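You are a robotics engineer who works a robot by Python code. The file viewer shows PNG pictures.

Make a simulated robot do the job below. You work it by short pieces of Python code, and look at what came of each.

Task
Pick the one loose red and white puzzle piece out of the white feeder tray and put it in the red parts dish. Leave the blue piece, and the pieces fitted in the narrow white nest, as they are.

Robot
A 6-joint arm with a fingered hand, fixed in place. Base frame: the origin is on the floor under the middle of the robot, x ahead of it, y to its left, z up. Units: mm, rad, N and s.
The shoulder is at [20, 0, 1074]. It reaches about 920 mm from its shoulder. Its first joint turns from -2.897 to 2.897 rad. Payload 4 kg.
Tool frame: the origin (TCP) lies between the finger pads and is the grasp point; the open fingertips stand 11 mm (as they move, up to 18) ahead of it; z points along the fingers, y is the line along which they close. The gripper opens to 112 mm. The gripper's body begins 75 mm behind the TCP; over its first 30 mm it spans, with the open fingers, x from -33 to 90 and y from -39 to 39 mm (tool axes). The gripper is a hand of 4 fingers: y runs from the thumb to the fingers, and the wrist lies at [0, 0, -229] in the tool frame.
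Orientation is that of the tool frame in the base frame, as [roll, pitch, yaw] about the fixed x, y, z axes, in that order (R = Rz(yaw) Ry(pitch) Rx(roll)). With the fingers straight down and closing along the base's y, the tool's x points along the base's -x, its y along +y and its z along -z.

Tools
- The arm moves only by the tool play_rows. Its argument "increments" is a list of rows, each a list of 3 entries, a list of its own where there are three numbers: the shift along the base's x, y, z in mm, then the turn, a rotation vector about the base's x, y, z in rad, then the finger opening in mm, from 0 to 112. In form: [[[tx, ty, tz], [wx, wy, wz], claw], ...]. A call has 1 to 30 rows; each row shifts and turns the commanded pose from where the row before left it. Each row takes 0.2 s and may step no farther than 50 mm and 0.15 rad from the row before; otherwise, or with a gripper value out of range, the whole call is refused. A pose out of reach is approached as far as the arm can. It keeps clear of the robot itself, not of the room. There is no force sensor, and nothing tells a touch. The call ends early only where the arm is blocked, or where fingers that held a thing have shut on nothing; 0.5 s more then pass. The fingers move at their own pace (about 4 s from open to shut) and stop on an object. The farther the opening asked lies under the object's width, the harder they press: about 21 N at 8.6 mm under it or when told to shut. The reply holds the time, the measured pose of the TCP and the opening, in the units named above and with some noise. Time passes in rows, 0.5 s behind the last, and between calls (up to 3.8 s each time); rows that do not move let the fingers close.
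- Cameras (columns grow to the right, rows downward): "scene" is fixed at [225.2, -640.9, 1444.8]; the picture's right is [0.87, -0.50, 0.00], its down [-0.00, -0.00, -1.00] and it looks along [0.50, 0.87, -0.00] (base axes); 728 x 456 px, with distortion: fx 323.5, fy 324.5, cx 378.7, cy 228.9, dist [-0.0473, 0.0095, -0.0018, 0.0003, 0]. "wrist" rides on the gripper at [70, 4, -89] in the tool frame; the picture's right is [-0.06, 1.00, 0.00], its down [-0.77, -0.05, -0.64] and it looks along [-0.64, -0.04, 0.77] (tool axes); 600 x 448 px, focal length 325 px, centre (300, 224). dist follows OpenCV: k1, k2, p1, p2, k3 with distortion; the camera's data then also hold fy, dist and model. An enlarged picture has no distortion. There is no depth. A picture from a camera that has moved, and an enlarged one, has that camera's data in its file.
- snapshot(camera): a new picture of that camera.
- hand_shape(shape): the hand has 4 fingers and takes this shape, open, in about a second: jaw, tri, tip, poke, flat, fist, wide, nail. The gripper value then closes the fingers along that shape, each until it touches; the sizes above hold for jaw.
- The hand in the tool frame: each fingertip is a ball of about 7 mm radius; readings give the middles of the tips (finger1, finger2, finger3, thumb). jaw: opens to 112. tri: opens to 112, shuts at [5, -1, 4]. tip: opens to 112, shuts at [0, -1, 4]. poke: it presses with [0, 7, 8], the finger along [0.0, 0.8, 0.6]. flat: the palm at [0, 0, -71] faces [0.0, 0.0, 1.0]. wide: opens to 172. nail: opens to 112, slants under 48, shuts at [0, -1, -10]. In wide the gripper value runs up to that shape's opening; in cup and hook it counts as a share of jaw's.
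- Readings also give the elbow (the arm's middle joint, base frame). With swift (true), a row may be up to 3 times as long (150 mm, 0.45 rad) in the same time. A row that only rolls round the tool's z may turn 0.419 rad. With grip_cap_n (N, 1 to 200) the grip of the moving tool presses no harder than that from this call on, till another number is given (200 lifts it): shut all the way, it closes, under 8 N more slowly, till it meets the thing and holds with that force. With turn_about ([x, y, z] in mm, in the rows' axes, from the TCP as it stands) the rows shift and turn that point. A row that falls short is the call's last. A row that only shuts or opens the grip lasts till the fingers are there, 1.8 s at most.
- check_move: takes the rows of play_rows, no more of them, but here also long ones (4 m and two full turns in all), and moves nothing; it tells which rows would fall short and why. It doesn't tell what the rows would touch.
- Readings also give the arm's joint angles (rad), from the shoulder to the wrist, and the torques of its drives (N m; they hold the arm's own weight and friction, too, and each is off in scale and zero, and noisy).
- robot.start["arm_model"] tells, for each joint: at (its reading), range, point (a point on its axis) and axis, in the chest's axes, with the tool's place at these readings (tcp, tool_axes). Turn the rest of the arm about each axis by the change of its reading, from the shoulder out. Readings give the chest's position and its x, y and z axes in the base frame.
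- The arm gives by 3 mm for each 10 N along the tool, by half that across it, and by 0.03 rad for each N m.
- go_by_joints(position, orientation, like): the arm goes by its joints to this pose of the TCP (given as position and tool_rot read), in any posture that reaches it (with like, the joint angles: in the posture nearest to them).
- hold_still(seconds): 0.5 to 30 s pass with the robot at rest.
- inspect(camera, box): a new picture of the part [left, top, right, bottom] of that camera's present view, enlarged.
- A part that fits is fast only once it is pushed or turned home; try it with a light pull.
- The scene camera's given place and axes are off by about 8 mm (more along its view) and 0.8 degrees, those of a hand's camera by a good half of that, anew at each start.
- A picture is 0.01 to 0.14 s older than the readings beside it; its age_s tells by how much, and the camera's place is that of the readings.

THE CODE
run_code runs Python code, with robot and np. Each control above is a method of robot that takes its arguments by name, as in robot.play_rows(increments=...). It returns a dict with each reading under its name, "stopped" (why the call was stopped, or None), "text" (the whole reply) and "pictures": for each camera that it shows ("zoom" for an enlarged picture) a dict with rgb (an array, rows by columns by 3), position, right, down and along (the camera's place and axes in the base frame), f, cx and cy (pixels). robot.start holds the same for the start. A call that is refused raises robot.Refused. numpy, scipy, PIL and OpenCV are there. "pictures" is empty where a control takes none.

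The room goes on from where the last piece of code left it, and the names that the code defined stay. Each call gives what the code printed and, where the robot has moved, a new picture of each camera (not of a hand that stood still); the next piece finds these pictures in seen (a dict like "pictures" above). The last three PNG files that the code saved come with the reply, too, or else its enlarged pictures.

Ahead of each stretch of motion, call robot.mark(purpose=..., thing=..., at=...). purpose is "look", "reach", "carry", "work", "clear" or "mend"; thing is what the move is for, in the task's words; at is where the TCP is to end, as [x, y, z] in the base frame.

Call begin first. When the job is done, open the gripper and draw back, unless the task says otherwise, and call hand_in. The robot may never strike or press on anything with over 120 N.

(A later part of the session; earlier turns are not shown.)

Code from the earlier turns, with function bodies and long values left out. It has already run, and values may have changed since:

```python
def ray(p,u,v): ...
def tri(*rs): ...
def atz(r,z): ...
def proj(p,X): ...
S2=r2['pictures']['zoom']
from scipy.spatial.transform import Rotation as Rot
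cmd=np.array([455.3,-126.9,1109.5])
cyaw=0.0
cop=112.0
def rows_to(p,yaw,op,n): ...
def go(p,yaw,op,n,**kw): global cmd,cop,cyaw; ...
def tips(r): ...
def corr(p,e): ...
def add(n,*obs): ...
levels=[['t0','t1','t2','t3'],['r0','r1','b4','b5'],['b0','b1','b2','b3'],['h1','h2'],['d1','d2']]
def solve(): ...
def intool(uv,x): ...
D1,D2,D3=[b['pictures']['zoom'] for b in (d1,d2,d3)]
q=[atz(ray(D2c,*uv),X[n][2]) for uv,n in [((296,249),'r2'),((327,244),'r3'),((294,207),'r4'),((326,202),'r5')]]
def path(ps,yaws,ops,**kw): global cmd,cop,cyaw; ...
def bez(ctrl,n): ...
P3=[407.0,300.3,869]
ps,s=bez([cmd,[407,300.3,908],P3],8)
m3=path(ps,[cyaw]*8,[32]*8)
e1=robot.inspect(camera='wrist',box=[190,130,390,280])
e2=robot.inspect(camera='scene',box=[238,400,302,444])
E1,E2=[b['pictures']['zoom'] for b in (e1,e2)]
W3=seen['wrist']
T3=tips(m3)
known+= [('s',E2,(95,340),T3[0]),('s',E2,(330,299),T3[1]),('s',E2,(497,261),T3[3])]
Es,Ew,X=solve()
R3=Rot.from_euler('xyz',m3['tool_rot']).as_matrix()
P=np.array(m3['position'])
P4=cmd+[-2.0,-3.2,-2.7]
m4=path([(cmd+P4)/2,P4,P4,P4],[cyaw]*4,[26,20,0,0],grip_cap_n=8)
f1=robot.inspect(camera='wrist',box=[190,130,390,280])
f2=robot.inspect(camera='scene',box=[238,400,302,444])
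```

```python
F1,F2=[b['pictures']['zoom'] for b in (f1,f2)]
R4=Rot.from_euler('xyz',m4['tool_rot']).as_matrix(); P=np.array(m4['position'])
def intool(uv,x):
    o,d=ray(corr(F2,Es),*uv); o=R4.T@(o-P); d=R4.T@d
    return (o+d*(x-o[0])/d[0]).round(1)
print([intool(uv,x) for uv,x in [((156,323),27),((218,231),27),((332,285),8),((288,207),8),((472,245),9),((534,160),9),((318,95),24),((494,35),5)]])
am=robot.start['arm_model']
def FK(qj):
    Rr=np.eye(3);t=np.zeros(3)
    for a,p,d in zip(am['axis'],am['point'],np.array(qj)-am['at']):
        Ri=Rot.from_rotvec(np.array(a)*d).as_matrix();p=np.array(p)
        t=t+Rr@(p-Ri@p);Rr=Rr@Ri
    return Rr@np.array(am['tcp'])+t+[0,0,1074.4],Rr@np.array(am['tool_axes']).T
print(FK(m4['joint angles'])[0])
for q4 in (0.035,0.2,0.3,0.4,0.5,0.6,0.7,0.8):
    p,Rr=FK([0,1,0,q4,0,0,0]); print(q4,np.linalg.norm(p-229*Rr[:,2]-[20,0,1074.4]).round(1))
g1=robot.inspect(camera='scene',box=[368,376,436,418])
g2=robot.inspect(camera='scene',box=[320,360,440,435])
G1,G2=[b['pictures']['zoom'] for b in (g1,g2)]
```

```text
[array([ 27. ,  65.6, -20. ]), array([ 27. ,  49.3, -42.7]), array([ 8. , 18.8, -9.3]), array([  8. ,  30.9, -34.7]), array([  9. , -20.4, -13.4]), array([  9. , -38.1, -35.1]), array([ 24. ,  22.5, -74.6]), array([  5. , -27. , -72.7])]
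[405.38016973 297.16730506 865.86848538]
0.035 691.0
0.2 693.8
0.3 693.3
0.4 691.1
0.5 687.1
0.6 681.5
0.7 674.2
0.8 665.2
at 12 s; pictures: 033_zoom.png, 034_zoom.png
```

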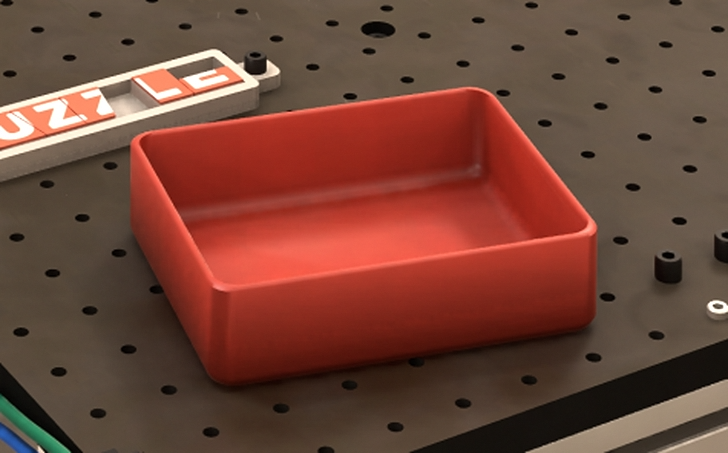

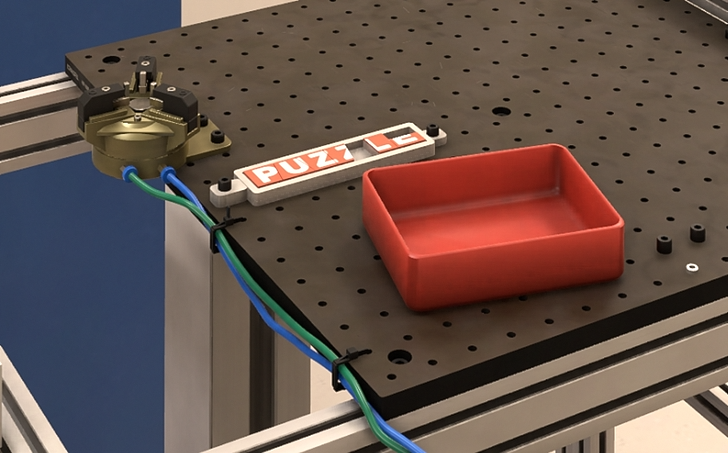

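```python
Gc=corr(G1,Es)
zt=853
bt=atz(ray(Gc,221,386),zt); print(bt)
o,d=ray(Gc,221,291); zr=(o+d*(bt[1]-o[1])/d[1])[2]; print('rim',zr)
cs=np.array([atz(ray(Gc,*uv),zr) for uv in [(214,294),(603,230),(485,84),(127,134)]]); print(cs)
dc=cs.mean(0); ex=(cs[1]-cs[0]+cs[2]-cs[3])/2; ey=(cs[3]-cs[0]+cs[2]-cs[1])/2
hx,hy=np.linalg.norm(ex)/2,np.linalg.norm(ey)/2; dang=np.arctan2(ex[1],ex[0]); print(dc,hx,hy,np.degrees(dang))
print('holes',[atz(ray(Gc,*uv),zt) for uv in [(98,413),(169,389),(59,372),(21,332),(211,432),(281,408),(349,385)]])
def seg(a,b,r,n=5): return [list(np.array(a)+(np.array(b)-np.array(a))*t)+[r] for t in np.linspace(0,1,n)]
def hand(o):
    S=[]
    for x in (19,-19):
        S+=seg([x,79,-3],[x,65.6,-20],7.5)+seg([x,65.6,-20],[x,49.3,-42.7],8)+seg([x,49.3,-42.7],[x,22.5,-75],9)+[[x,65.6,-20,10],[x,49.3,-42.7,11]]
    S+=seg([0,7+o,4],[0,18.8+o,-9.3],7.5)+seg([0,18.8+o,-9.3],[0,31+.7*o,-35],8)+[[0,18.8+o,-9.3,10],[0,31+.7*o,-35,11]]
    S+=seg([0,-10-o,3],[0,-20.4-o,-13.4],8)+seg([0,-20.4-o,-13.4],[0,-38-.6*o,-36],9)+seg([0,-38-.6*o,-36],[0,-27,-73],10)+[[0,-20.4-o,-13.4,11.5],[0,-38-.6*o,-36,13]]
    S+=[[74,4,-95,22],[0,0,-105,42],[0,0,-160,45],[0,0,-229,55]]
    return np.array(S)
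HS=np.vstack([hand(0),hand(7)])
piece=np.array([[x,y,z] for y in(-4.8,1.2) for x,z in [(11,-6),(11,11.5),(-11,11.5),(-12,0)]])
def clear(Pp,Rr,full=False):
    c=Pp+HS[:,:3]@Rr.T
    l=(c-dc)@Rot.from_euler('z',dang).as_matrix()
    qq=np.abs(l[:,:2])-[hx-1.5-7,hy-1.5-7]
    sd=np.linalg.norm(np.maximum(qq,0),axis=1)+np.minimum(qq.max(1),0)-7
    dw=np.hypot(np.maximum(np.abs(sd)-1.5,0),np.maximum(l[:,2],0))-HS[:,3]
    df=c[:,2]-(zt+3)-HS[:,3]
    df=np.where(HS[:,3]>20,df-20,df)
    if full: return dw,df
    return dw.min(),df.min()
def Rpose(az,tilt,roll):
    return (Rot.from_euler('z',az)*Rot.from_euler('y',-tilt)*Rot.from_euler('z',roll)).as_matrix()@np.diag([-1,1,-1])
sh=np.array([20,0,1074.4])
for roll in np.radians([60,30,15,0,-15,-30,-45,-60,-90,-150,180,150]):
    best=None
    for dx in (-30,-20,-10,0,10,20):
      for dy in (-15,-7,0,7,15):
        xy=dc[:2]+Rot.from_euler('z',dang).apply([dx,dy,0])[:2]
        az=np.arctan2(xy[1],xy[0]-20)
        for z in range(870,930,2):
            Pp=np.r_[xy,z]
            for tilt in np.radians(np.arange(30,65,1.0)):
                zz=np.array([np.sin(tilt)*np.cos(az),np.sin(tilt)*np.sin(az),-np.cos(tilt)])
                if np.linalg.norm(Pp-229*zz-sh)<682: break
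            Rr=Rpose(az,tilt,roll); a,b=clear(Pp,Rr)
            if a>6 and b>2:
                drop=(Pp+piece@Rr.T)[:,2].min()-zt-3
                sc=drop-0.2*a
                if best is None or sc<best[0]: best=(sc,round(drop,1),dx,dy,Pp.round(0),np.degrees(tilt).round(),round(a,1),round(b,1))
                break
    print(np.degrees(roll).round(),best and best[1:])
```

```text
[752.  228.5 853. ]
rim 882.2871804196883
[[749.1 228.1 882.3]
 [876.  199.  882.3]
 [899.3 294.5 882.3]
 [774.2 325.5 882.3]]
[824.65  261.775 882.3  ] 64.76689451409565 49.71982124867304 -13.41401248443011
holes [array([712.2, 234.7, 853. ]), array([737.3, 235. , 853. ]), array([712.2, 259.4, 853. ]), array([712.3, 284.6, 853. ]), array([737. , 209.7, 853. ]), array([761.9, 209.7, 853. ]), array([786.5, 209.6, 853. ])]
60.0 (np.float64(38.8), -30, -15, array([792., 254., 908.]), np.float64(35.0), np.float64(11.1), np.float64(2.3))
30.0 (np.float64(26.8), -30, -15, array([792., 254., 898.]), np.float64(35.0), np.float64(7.2), np.float64(4.9))
15.0 (np.float64(16.2), -20, -7, array([804., 260., 888.]), np.float64(39.0), np.float64(6.6), np.float64(2.4))
0.0 (np.float64(14.1), -20, 15, array([809., 281., 886.]), np.float64(43.0), np.float64(7.1), np.float64(7.0))
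-15.0 (np.float64(9.6), -30, 7, array([797., 276., 882.]), np.float64(39.0), np.float64(8.0), np.float64(12.9))
-30.0 (np.float64(13.5), -30, 15, array([799., 283., 886.]), np.float64(40.0), np.float64(7.1), np.float64(14.2))
-45.0 (np.float64(20.0), -30, 15, array([799., 283., 892.]), np.float64(40.0), np.float64(7.6), np.float64(18.0))
-60.0 (np.float64(23.1), -10, 15, array([818., 279., 894.]), np.float64(46.0), np.float64(6.3), np.float64(17.3))
-90.0 (np.float64(17.0), 10, 7, array([836., 266., 884.]), np.float64(51.0), np.float64(9.4), np.float64(3.6))
-150.0 (np.float64(3.5), 20, -7, array([842., 250., 876.]), np.float64(52.0), np.float64(12.9), np.float64(3.5))
180.0 (np.float64(4.1), -20, 0, array([805., 266., 876.]), np.float64(41.0), np.float64(6.0), np.float64(2.3))
150.0 (np.float64(26.7), -30, -7, array([794., 262., 898.]), np.float64(37.0), np.float64(9.7), np.float64(3.2))
at 12 s; pictures: none, as the robot has not moved
```

```python
Rc=Rot.from_euler('z',cyaw).as_matrix()@np.diag([-1,1,-1])
def mkrows(ps,Rs,ops):
    rows=[];p0=cmd.copy();R0=Rc
    for p,Rr,o in zip(ps,Rs,ops):
        rows.append([(np.array(p)-p0).tolist(),Rot.from_matrix(Rr@R0.T).as_rotvec().tolist(),float(o)]);p0=np.array(p,float);R0=Rr
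    return rows
def run(ps,Rs,ops,**kw):
    global cmd,Rc
    r=robot.play_rows(increments=mkrows(ps,Rs,ops),**kw); cmd=np.array(ps[-1],float);Rc=Rs[-1]
    print(r['text']);return r
P5=np.array([798,275,925.])
Rd=Rpose(np.arctan2(277,780),np.radians(40.5),np.radians(-12))
ps=[cmd+[0,0,h] for h in (6,15,28,46)]
pb,s=bez([ps[-1],ps[-1]+[0,0,85],P5+[-40,0,85],P5],16)
rv=Rot.from_matrix(Rd@Rc.T).as_rotvec()
Rs=[Rc]*4+[Rot.from_rotvec(rv*t).as_matrix()@Rc for t in s]; ps+=pb
rows=mkrows(ps,Rs,[0]*20)
ck=robot.check_move(increments=rows)['text']; print(ck,max(np.linalg.norm(r[0]) for r in rows),max(np.linalg.norm(r[1]) for r in rows))
if ck.startswith('every row'):
    robot.mark(purpose='carry',thing='loose red and white puzzle piece',at=P5.tolist())
    m5=run(ps,Rs,[0]*20)
    h1=robot.inspect(camera='scene',box=[340,350,440,420])
    h2=robot.inspect(camera='wrist',box=[130,20,450,260])
    H1,H2=[b['pictures']['zoom'] for b in (h1,h2)]
    for c in cs: print(proj(corr(H2,Ew),c).round())
    for t in tips(m5): print(t.round(1),proj(corr(H1,Es),t).round(1))
```

```text
every row is in reach
fingertips at the last pose, as now bent (base frame): [[768.0, 348.0, 926.0], [799.0, 281.0, 923.0], [797.0, 351.0, 950.0], [801.0, 266.0, 921.0]] 43.698827067223455 0.11139741305333374
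clock: 15.9
position: [796.9, 274.8, 924.7]
tool_rot: [2.966, 0.691, -3.071]
opening: 3.2
shape: tip
fingertips: [[19.0, 65.5, 4.0], [-0.3, 6.2, 4.2], [-18.9, 64.6, 2.8], [0.0, -9.9, 2.7]]
joint angles: [-0.337, 1.232, 0.0, 0.695, -0.005, 0.506, -1.365]
joint torques: [-0.46, -27.39, -1.44, -5.76, 0.06, -0.53, 0.13]
elbow: [376.0, 124.3, 1167.4]
joints allow a turn about the tool's z of: [4.363, -1.571]
chest position: [0.5, -0.1, 1074.4]
chest axes: [[1.0, 0.0, 0.0], [0.0, 1.0, 0.0], [0.0, 0.0, 1.0]]
[-67.   4.]
[ 25. 321.]
[303. 306.]
[523.  83.]
[772.9 338.5 918.4] [283.6 173.3]
[798.6 281.8 922.5] [376.2 197.4]
[801.5 339.4 943.3] [326.8 117.3]
[800.3 265.7 921.3] [394.9 211.4]
at 16 s; pictures: scene, wrist, 037_zoom.png, 038_zoom.png
```

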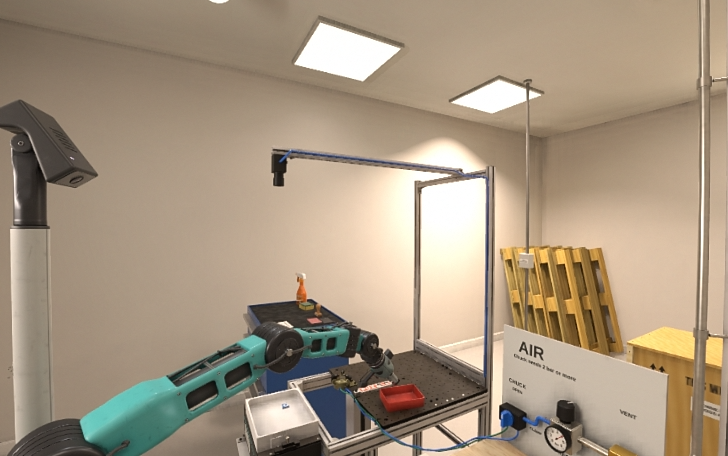

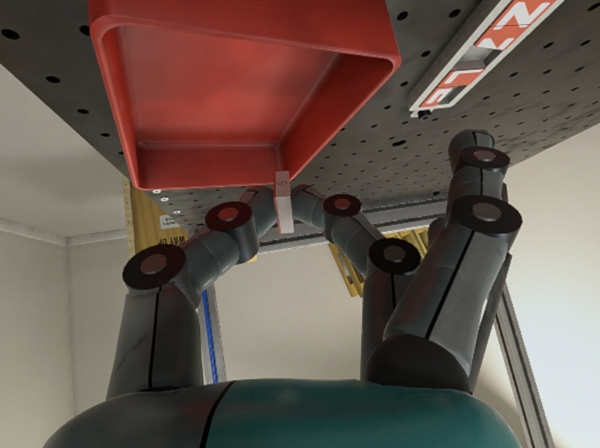

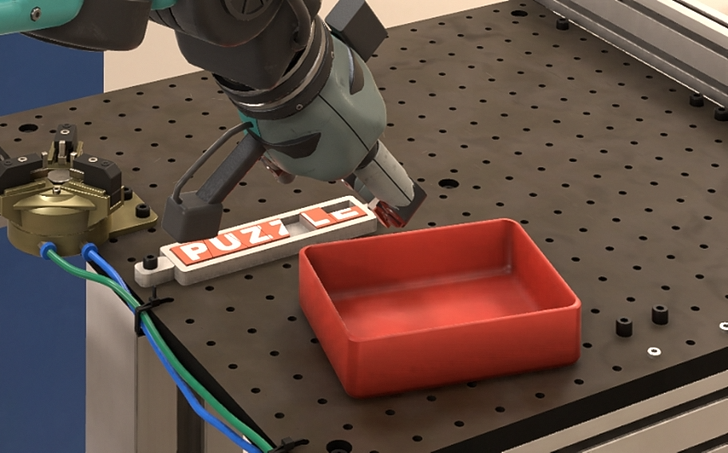

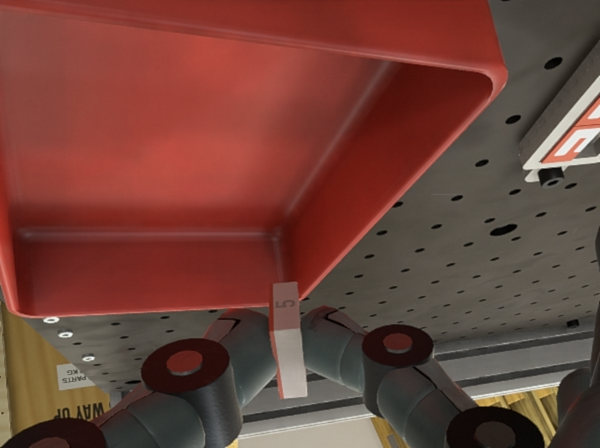

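```python
print(robot.snapshot(camera='wrist')['text'])
add('h2',('w',H2,(503,230)))
add('c1',('s',G1,(603,230)),('w',H2,(9,318)))
add('c3',('s',G1,(127,134)),('w',H2,(520,72)))
add('ns2',('s',G1,(256,56)),('w',H2,(552,183)))
add('wa',('s',H1,(654,352)),('w',H2,(51,320)))
levels.append(['c1','c3','d1'])
Es,Ew,X=solve()
for n in ['h1','h2','c1','c3','ns2','wa']: print(n,X[n].round(1))
Gc=corr(G1,Es); zr=X['c3'][2]; zt=X['h2'][2]
cs=np.array([atz(ray(Gc,*uv),zr) for uv in [(214,294),(603,230),(485,84),(127,134)]]); print(cs)
dc=cs.mean(0); ex=(cs[1]-cs[0]+cs[2]-cs[3])/2; ey=(cs[3]-cs[0]+cs[2]-cs[1])/2
hx,hy=np.linalg.norm(ex)/2,np.linalg.norm(ey)/2; dang=np.arctan2(ex[1],ex[0]); print(dc,hx,hy,np.degrees(dang))
S=[]
for x in (19,-19):
    S+=seg([x,65,4],[x,55.5,-14],7.5)+seg([x,55.5,-14],[x,42.5,-38],8)+seg([x,42.5,-38],[x,22.5,-75],9)+[[x,55.5,-14,10],[x,42.5,-38,11]]
HS=np.vstack([hand(0),hand(6),S])
for roll in np.radians([0,-10,-15,-20,-25,-30,-40]):
    best=None
    for dx in (-35,-30,-25,-20,-10,0,10):
      for dy in (-7,0,7,12,17,22):
        xy=dc[:2]+Rot.from_euler('z',dang).apply([dx,dy,0])[:2]
        az=np.arctan2(xy[1],xy[0]-20)
        for z in range(866,930,1):
            Pp=np.r_[xy,z]
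            for tilt in np.radians(np.arange(30,65,1.0)):
                zz=np.array([np.sin(tilt)*np.cos(az),np.sin(tilt)*np.sin(az),-np.cos(tilt)])
                if np.linalg.norm(Pp-229*zz-sh)<682: break
            Rr=Rpose(az,tilt,roll); a,b=clear(Pp,Rr)
            if a>4 and b>2:
                drop=(Pp+piece@Rr.T)[:,2].min()-zt-3
                sc=drop-0.2*a
                if best is None or sc<best[0]: best=(sc,round(drop,1),dx,dy,Pp.round(0),np.degrees(tilt).round(),round(a,1),round(b,1))
                break
    print(np.degrees(roll).round(),best and best[1:])
```

```text
taken
cost 43.9698306360558 [-5.1130e+00 -3.3110e+00 -3.0520e+00 -6.0000e-03 -2.0000e-03 -2.0000e-03
  3.5990e+00  2.6890e+00 -1.1631e+01  2.0000e-03 -0.0000e+00  3.0000e-03]
h1 [724.9 198.6 851. ]
h2 [923.9 398.  850.9]
c1 [872.9 195.9 882.4]
c3 [772.2 323.7 882.3]
ns2 [863.3 387.1 860.2]
wa [920.4 196.4 866.5]
[[748.1 227.2 882.3]
 [874.5 197.8 882.3]
 [897.5 292.9 882.3]
 [772.9 324.1 882.3]]
[823.25 260.5  882.3 ] 64.55296275152675 49.46516450998622 -13.573409552856038
0.0 (np.float64(9.3), -30, 0, array([794., 268., 879.]), np.float64(37.0), np.float64(4.1), np.float64(3.0))
-10.0 (np.float64(10.9), -35, 0, array([789., 269., 881.]), np.float64(36.0), np.float64(4.6), np.float64(12.0))
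-15.0 (np.float64(6.7), -35, 12, array([792., 280., 877.]), np.float64(38.0), np.float64(4.1), np.float64(10.2))
-20.0 (np.float64(7.6), -35, 12, array([792., 280., 878.]), np.float64(38.0), np.float64(4.0), np.float64(10.3))
-25.0 (np.float64(8.6), -30, 17, array([798., 284., 879.]), np.float64(40.0), np.float64(4.3), np.float64(10.4))
-30.0 (np.float64(9.6), -35, 17, array([793., 285., 880.]), np.float64(39.0), np.float64(4.3), np.float64(10.7))
-40.0 (np.float64(10.8), -10, 22, array([819., 284., 881.]), np.float64(47.0), np.float64(4.1), np.float64(9.5))
at 16 s; pictures: none, as the robot has not moved
```

```python
P6=np.array([794,278,878.])
Rd=Rpose(np.arctan2(278,774),np.radians(39),np.radians(-14))
print(clear(P6,Rd))
ps,s=bez([cmd,P6],6); rv=Rot.from_matrix(Rd@Rc.T).as_rotvec()
Rs=[Rot.from_rotvec(rv*t).as_matrix()@Rc for t in s]
ck=robot.check_move(increments=mkrows(ps,Rs,[0]*6))['text'];print(ck)
if ck.startswith('every row') and clear(P6,Rd)[0]>2.5:
    robot.mark(purpose='carry',thing='loose red and white puzzle piece',at=P6.tolist())
    m6=run(ps,Rs,[0]*6)
    i1=robot.inspect(camera='scene',box=[340,350,440,420])
```

```text
(np.float64(4.08293884082914), np.float64(11.312726137785717))
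every row is in reach
fingertips at the last pose, as now bent (base frame): [[771.0, 341.0, 874.0], [795.0, 284.0, 876.0], [801.0, 342.0, 897.0], [797.0, 268.0, 874.0]]
clock: 17.5
position: [794.1, 277.8, 878.0]
tool_rot: [2.945, 0.658, -3.105]
opening: 3.2
shape: tip
fingertips: [[19.0, 65.5, 4.0], [-0.3, 6.2, 4.2], [-18.9, 64.6, 2.8], [0.0, -9.9, 2.7]]
joint angles: [-0.342, 1.314, 0.0, 0.651, -0.003, 0.494, -1.328]
joint torques: [-0.36, -27.84, -1.55, -5.71, 0.06, -0.52, 0.21]
elbow: [383.9, 129.4, 1136.0]
joints allow a turn about the tool's z of: [4.189, -1.571]
chest position: [0.5, -0.1, 1074.4]
chest axes: [[1.0, 0.0, 0.0], [0.0, 1.0, 0.0], [0.0, 0.0, 1.0]]
at 17 s; pictures: scene, wrist, 043_zoom.png
```

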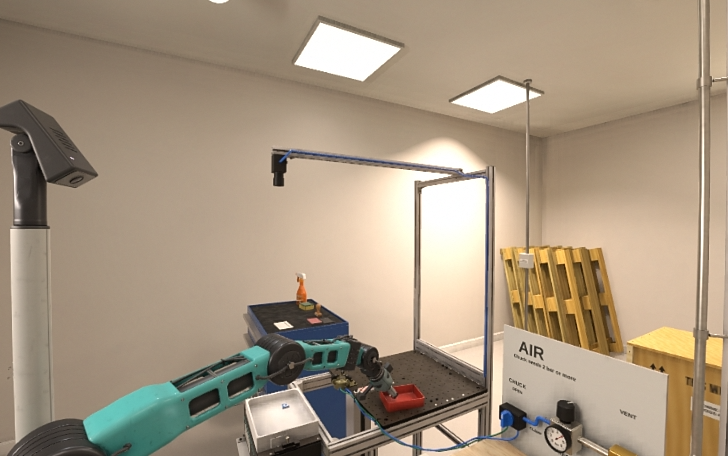

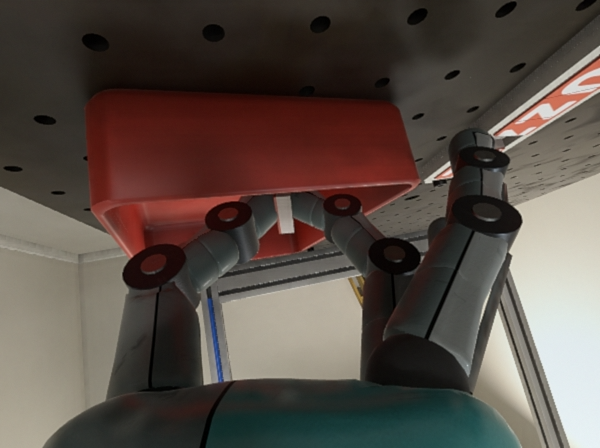

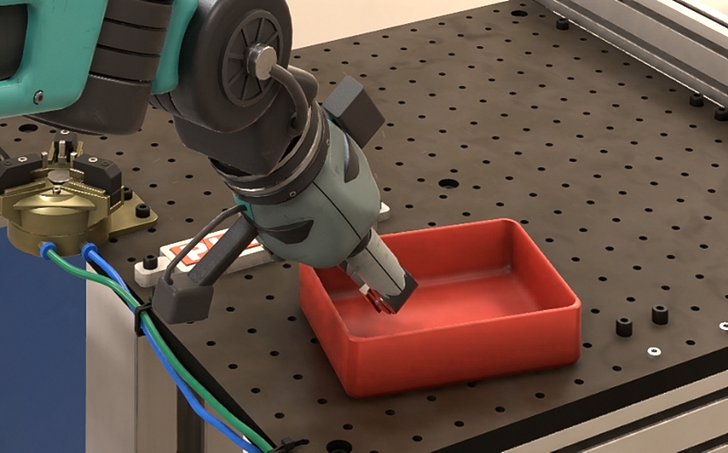

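```python
P7=np.array([750,255,1010.])
Rd=Rpose(np.arctan2(255,730),np.radians(28),np.radians(-14))
pb,s=bez([cmd,cmd+[0,0,90],P7],12); rv=Rot.from_matrix(Rd@Rc.T).as_rotvec()
Rs=[Rc,Rc]+[Rot.from_rotvec(rv*t**2).as_matrix()@Rc for t in s]; ps=[cmd.copy(),cmd.copy()]+pb
ops=[17,17]+[17 if p[2]<905 else min(112,17+(p[2]-905)*1.1) for p in pb]
ck=robot.check_move(increments=mkrows(ps,Rs,ops))['text'];print(ck)
if ck.startswith('every row'):
    robot.mark(purpose='clear',thing='loose red and white puzzle piece',at=P7.tolist())
    m7=run(ps,Rs,ops)
    j1=robot.inspect(camera='scene',box=[320,360,440,435])
    j2=robot.inspect(camera='scene',box=[230,370,350,456])
    j3=robot.inspect(camera='scene',box=[368,376,436,418])
```

```text
every row is in reach
fingertips at the last pose, as now bent (base frame): [[727.0, 318.0, 1006.0], [751.0, 261.0, 1007.0], [760.0, 320.0, 1023.0], [752.0, 245.0, 1006.0]]
clock: 21.8
position: [750.1, 254.9, 1009.5]
tool_rot: [3.014, 0.471, -3.079]
opening: 90.6
shape: tip
fingertips: [[18.9, 81.0, -6.2], [-0.4, 54.7, 4.1], [-19.2, 81.3, -7.2], [0.2, -56.7, 3.9]]
joint angles: [-0.335, 1.098, 0.0, 0.616, -0.002, 0.941, -1.325]
joint torques: [-0.09, -25.82, -1.37, -6.43, 0.04, -0.21, 0.18]
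elbow: [363.4, 120.8, 1215.6]
joints allow a turn about the tool's z of: [4.189, -1.571]
chest position: [0.5, -0.1, 1074.4]
chest axes: [[1.0, 0.0, 0.0], [0.0, 1.0, 0.0], [0.0, 0.0, 1.0]]
at 22 s; pictures: scene, wrist, 047_zoom.png, 048_zoom.png, 049_zoom.png
```

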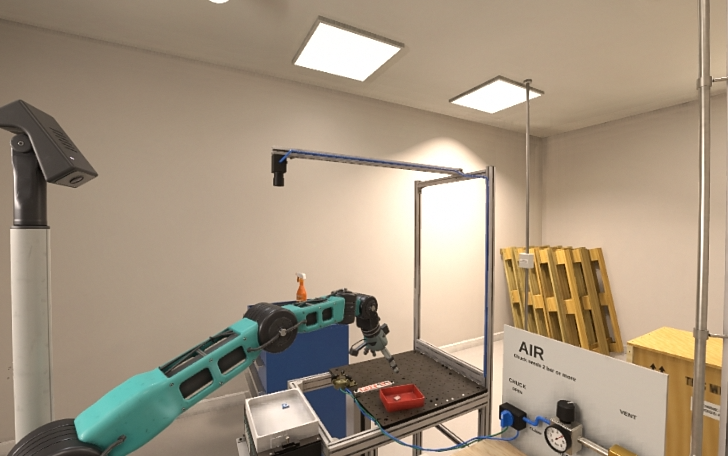

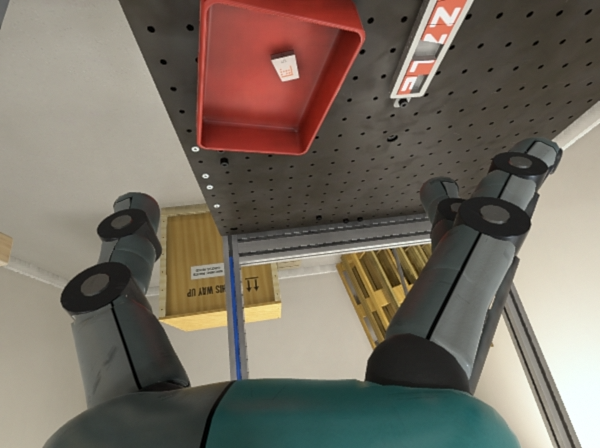

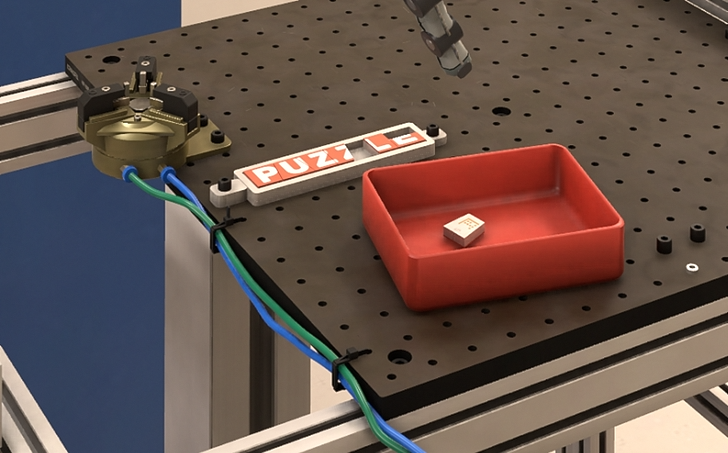

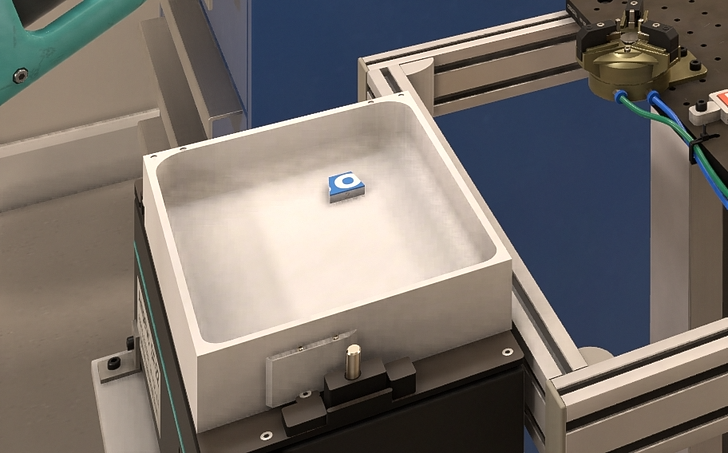

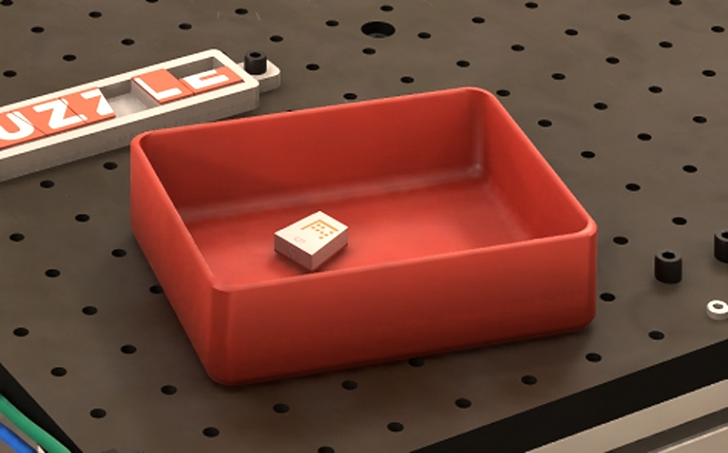

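Request:
hand_in()

```text
Handed in.
```

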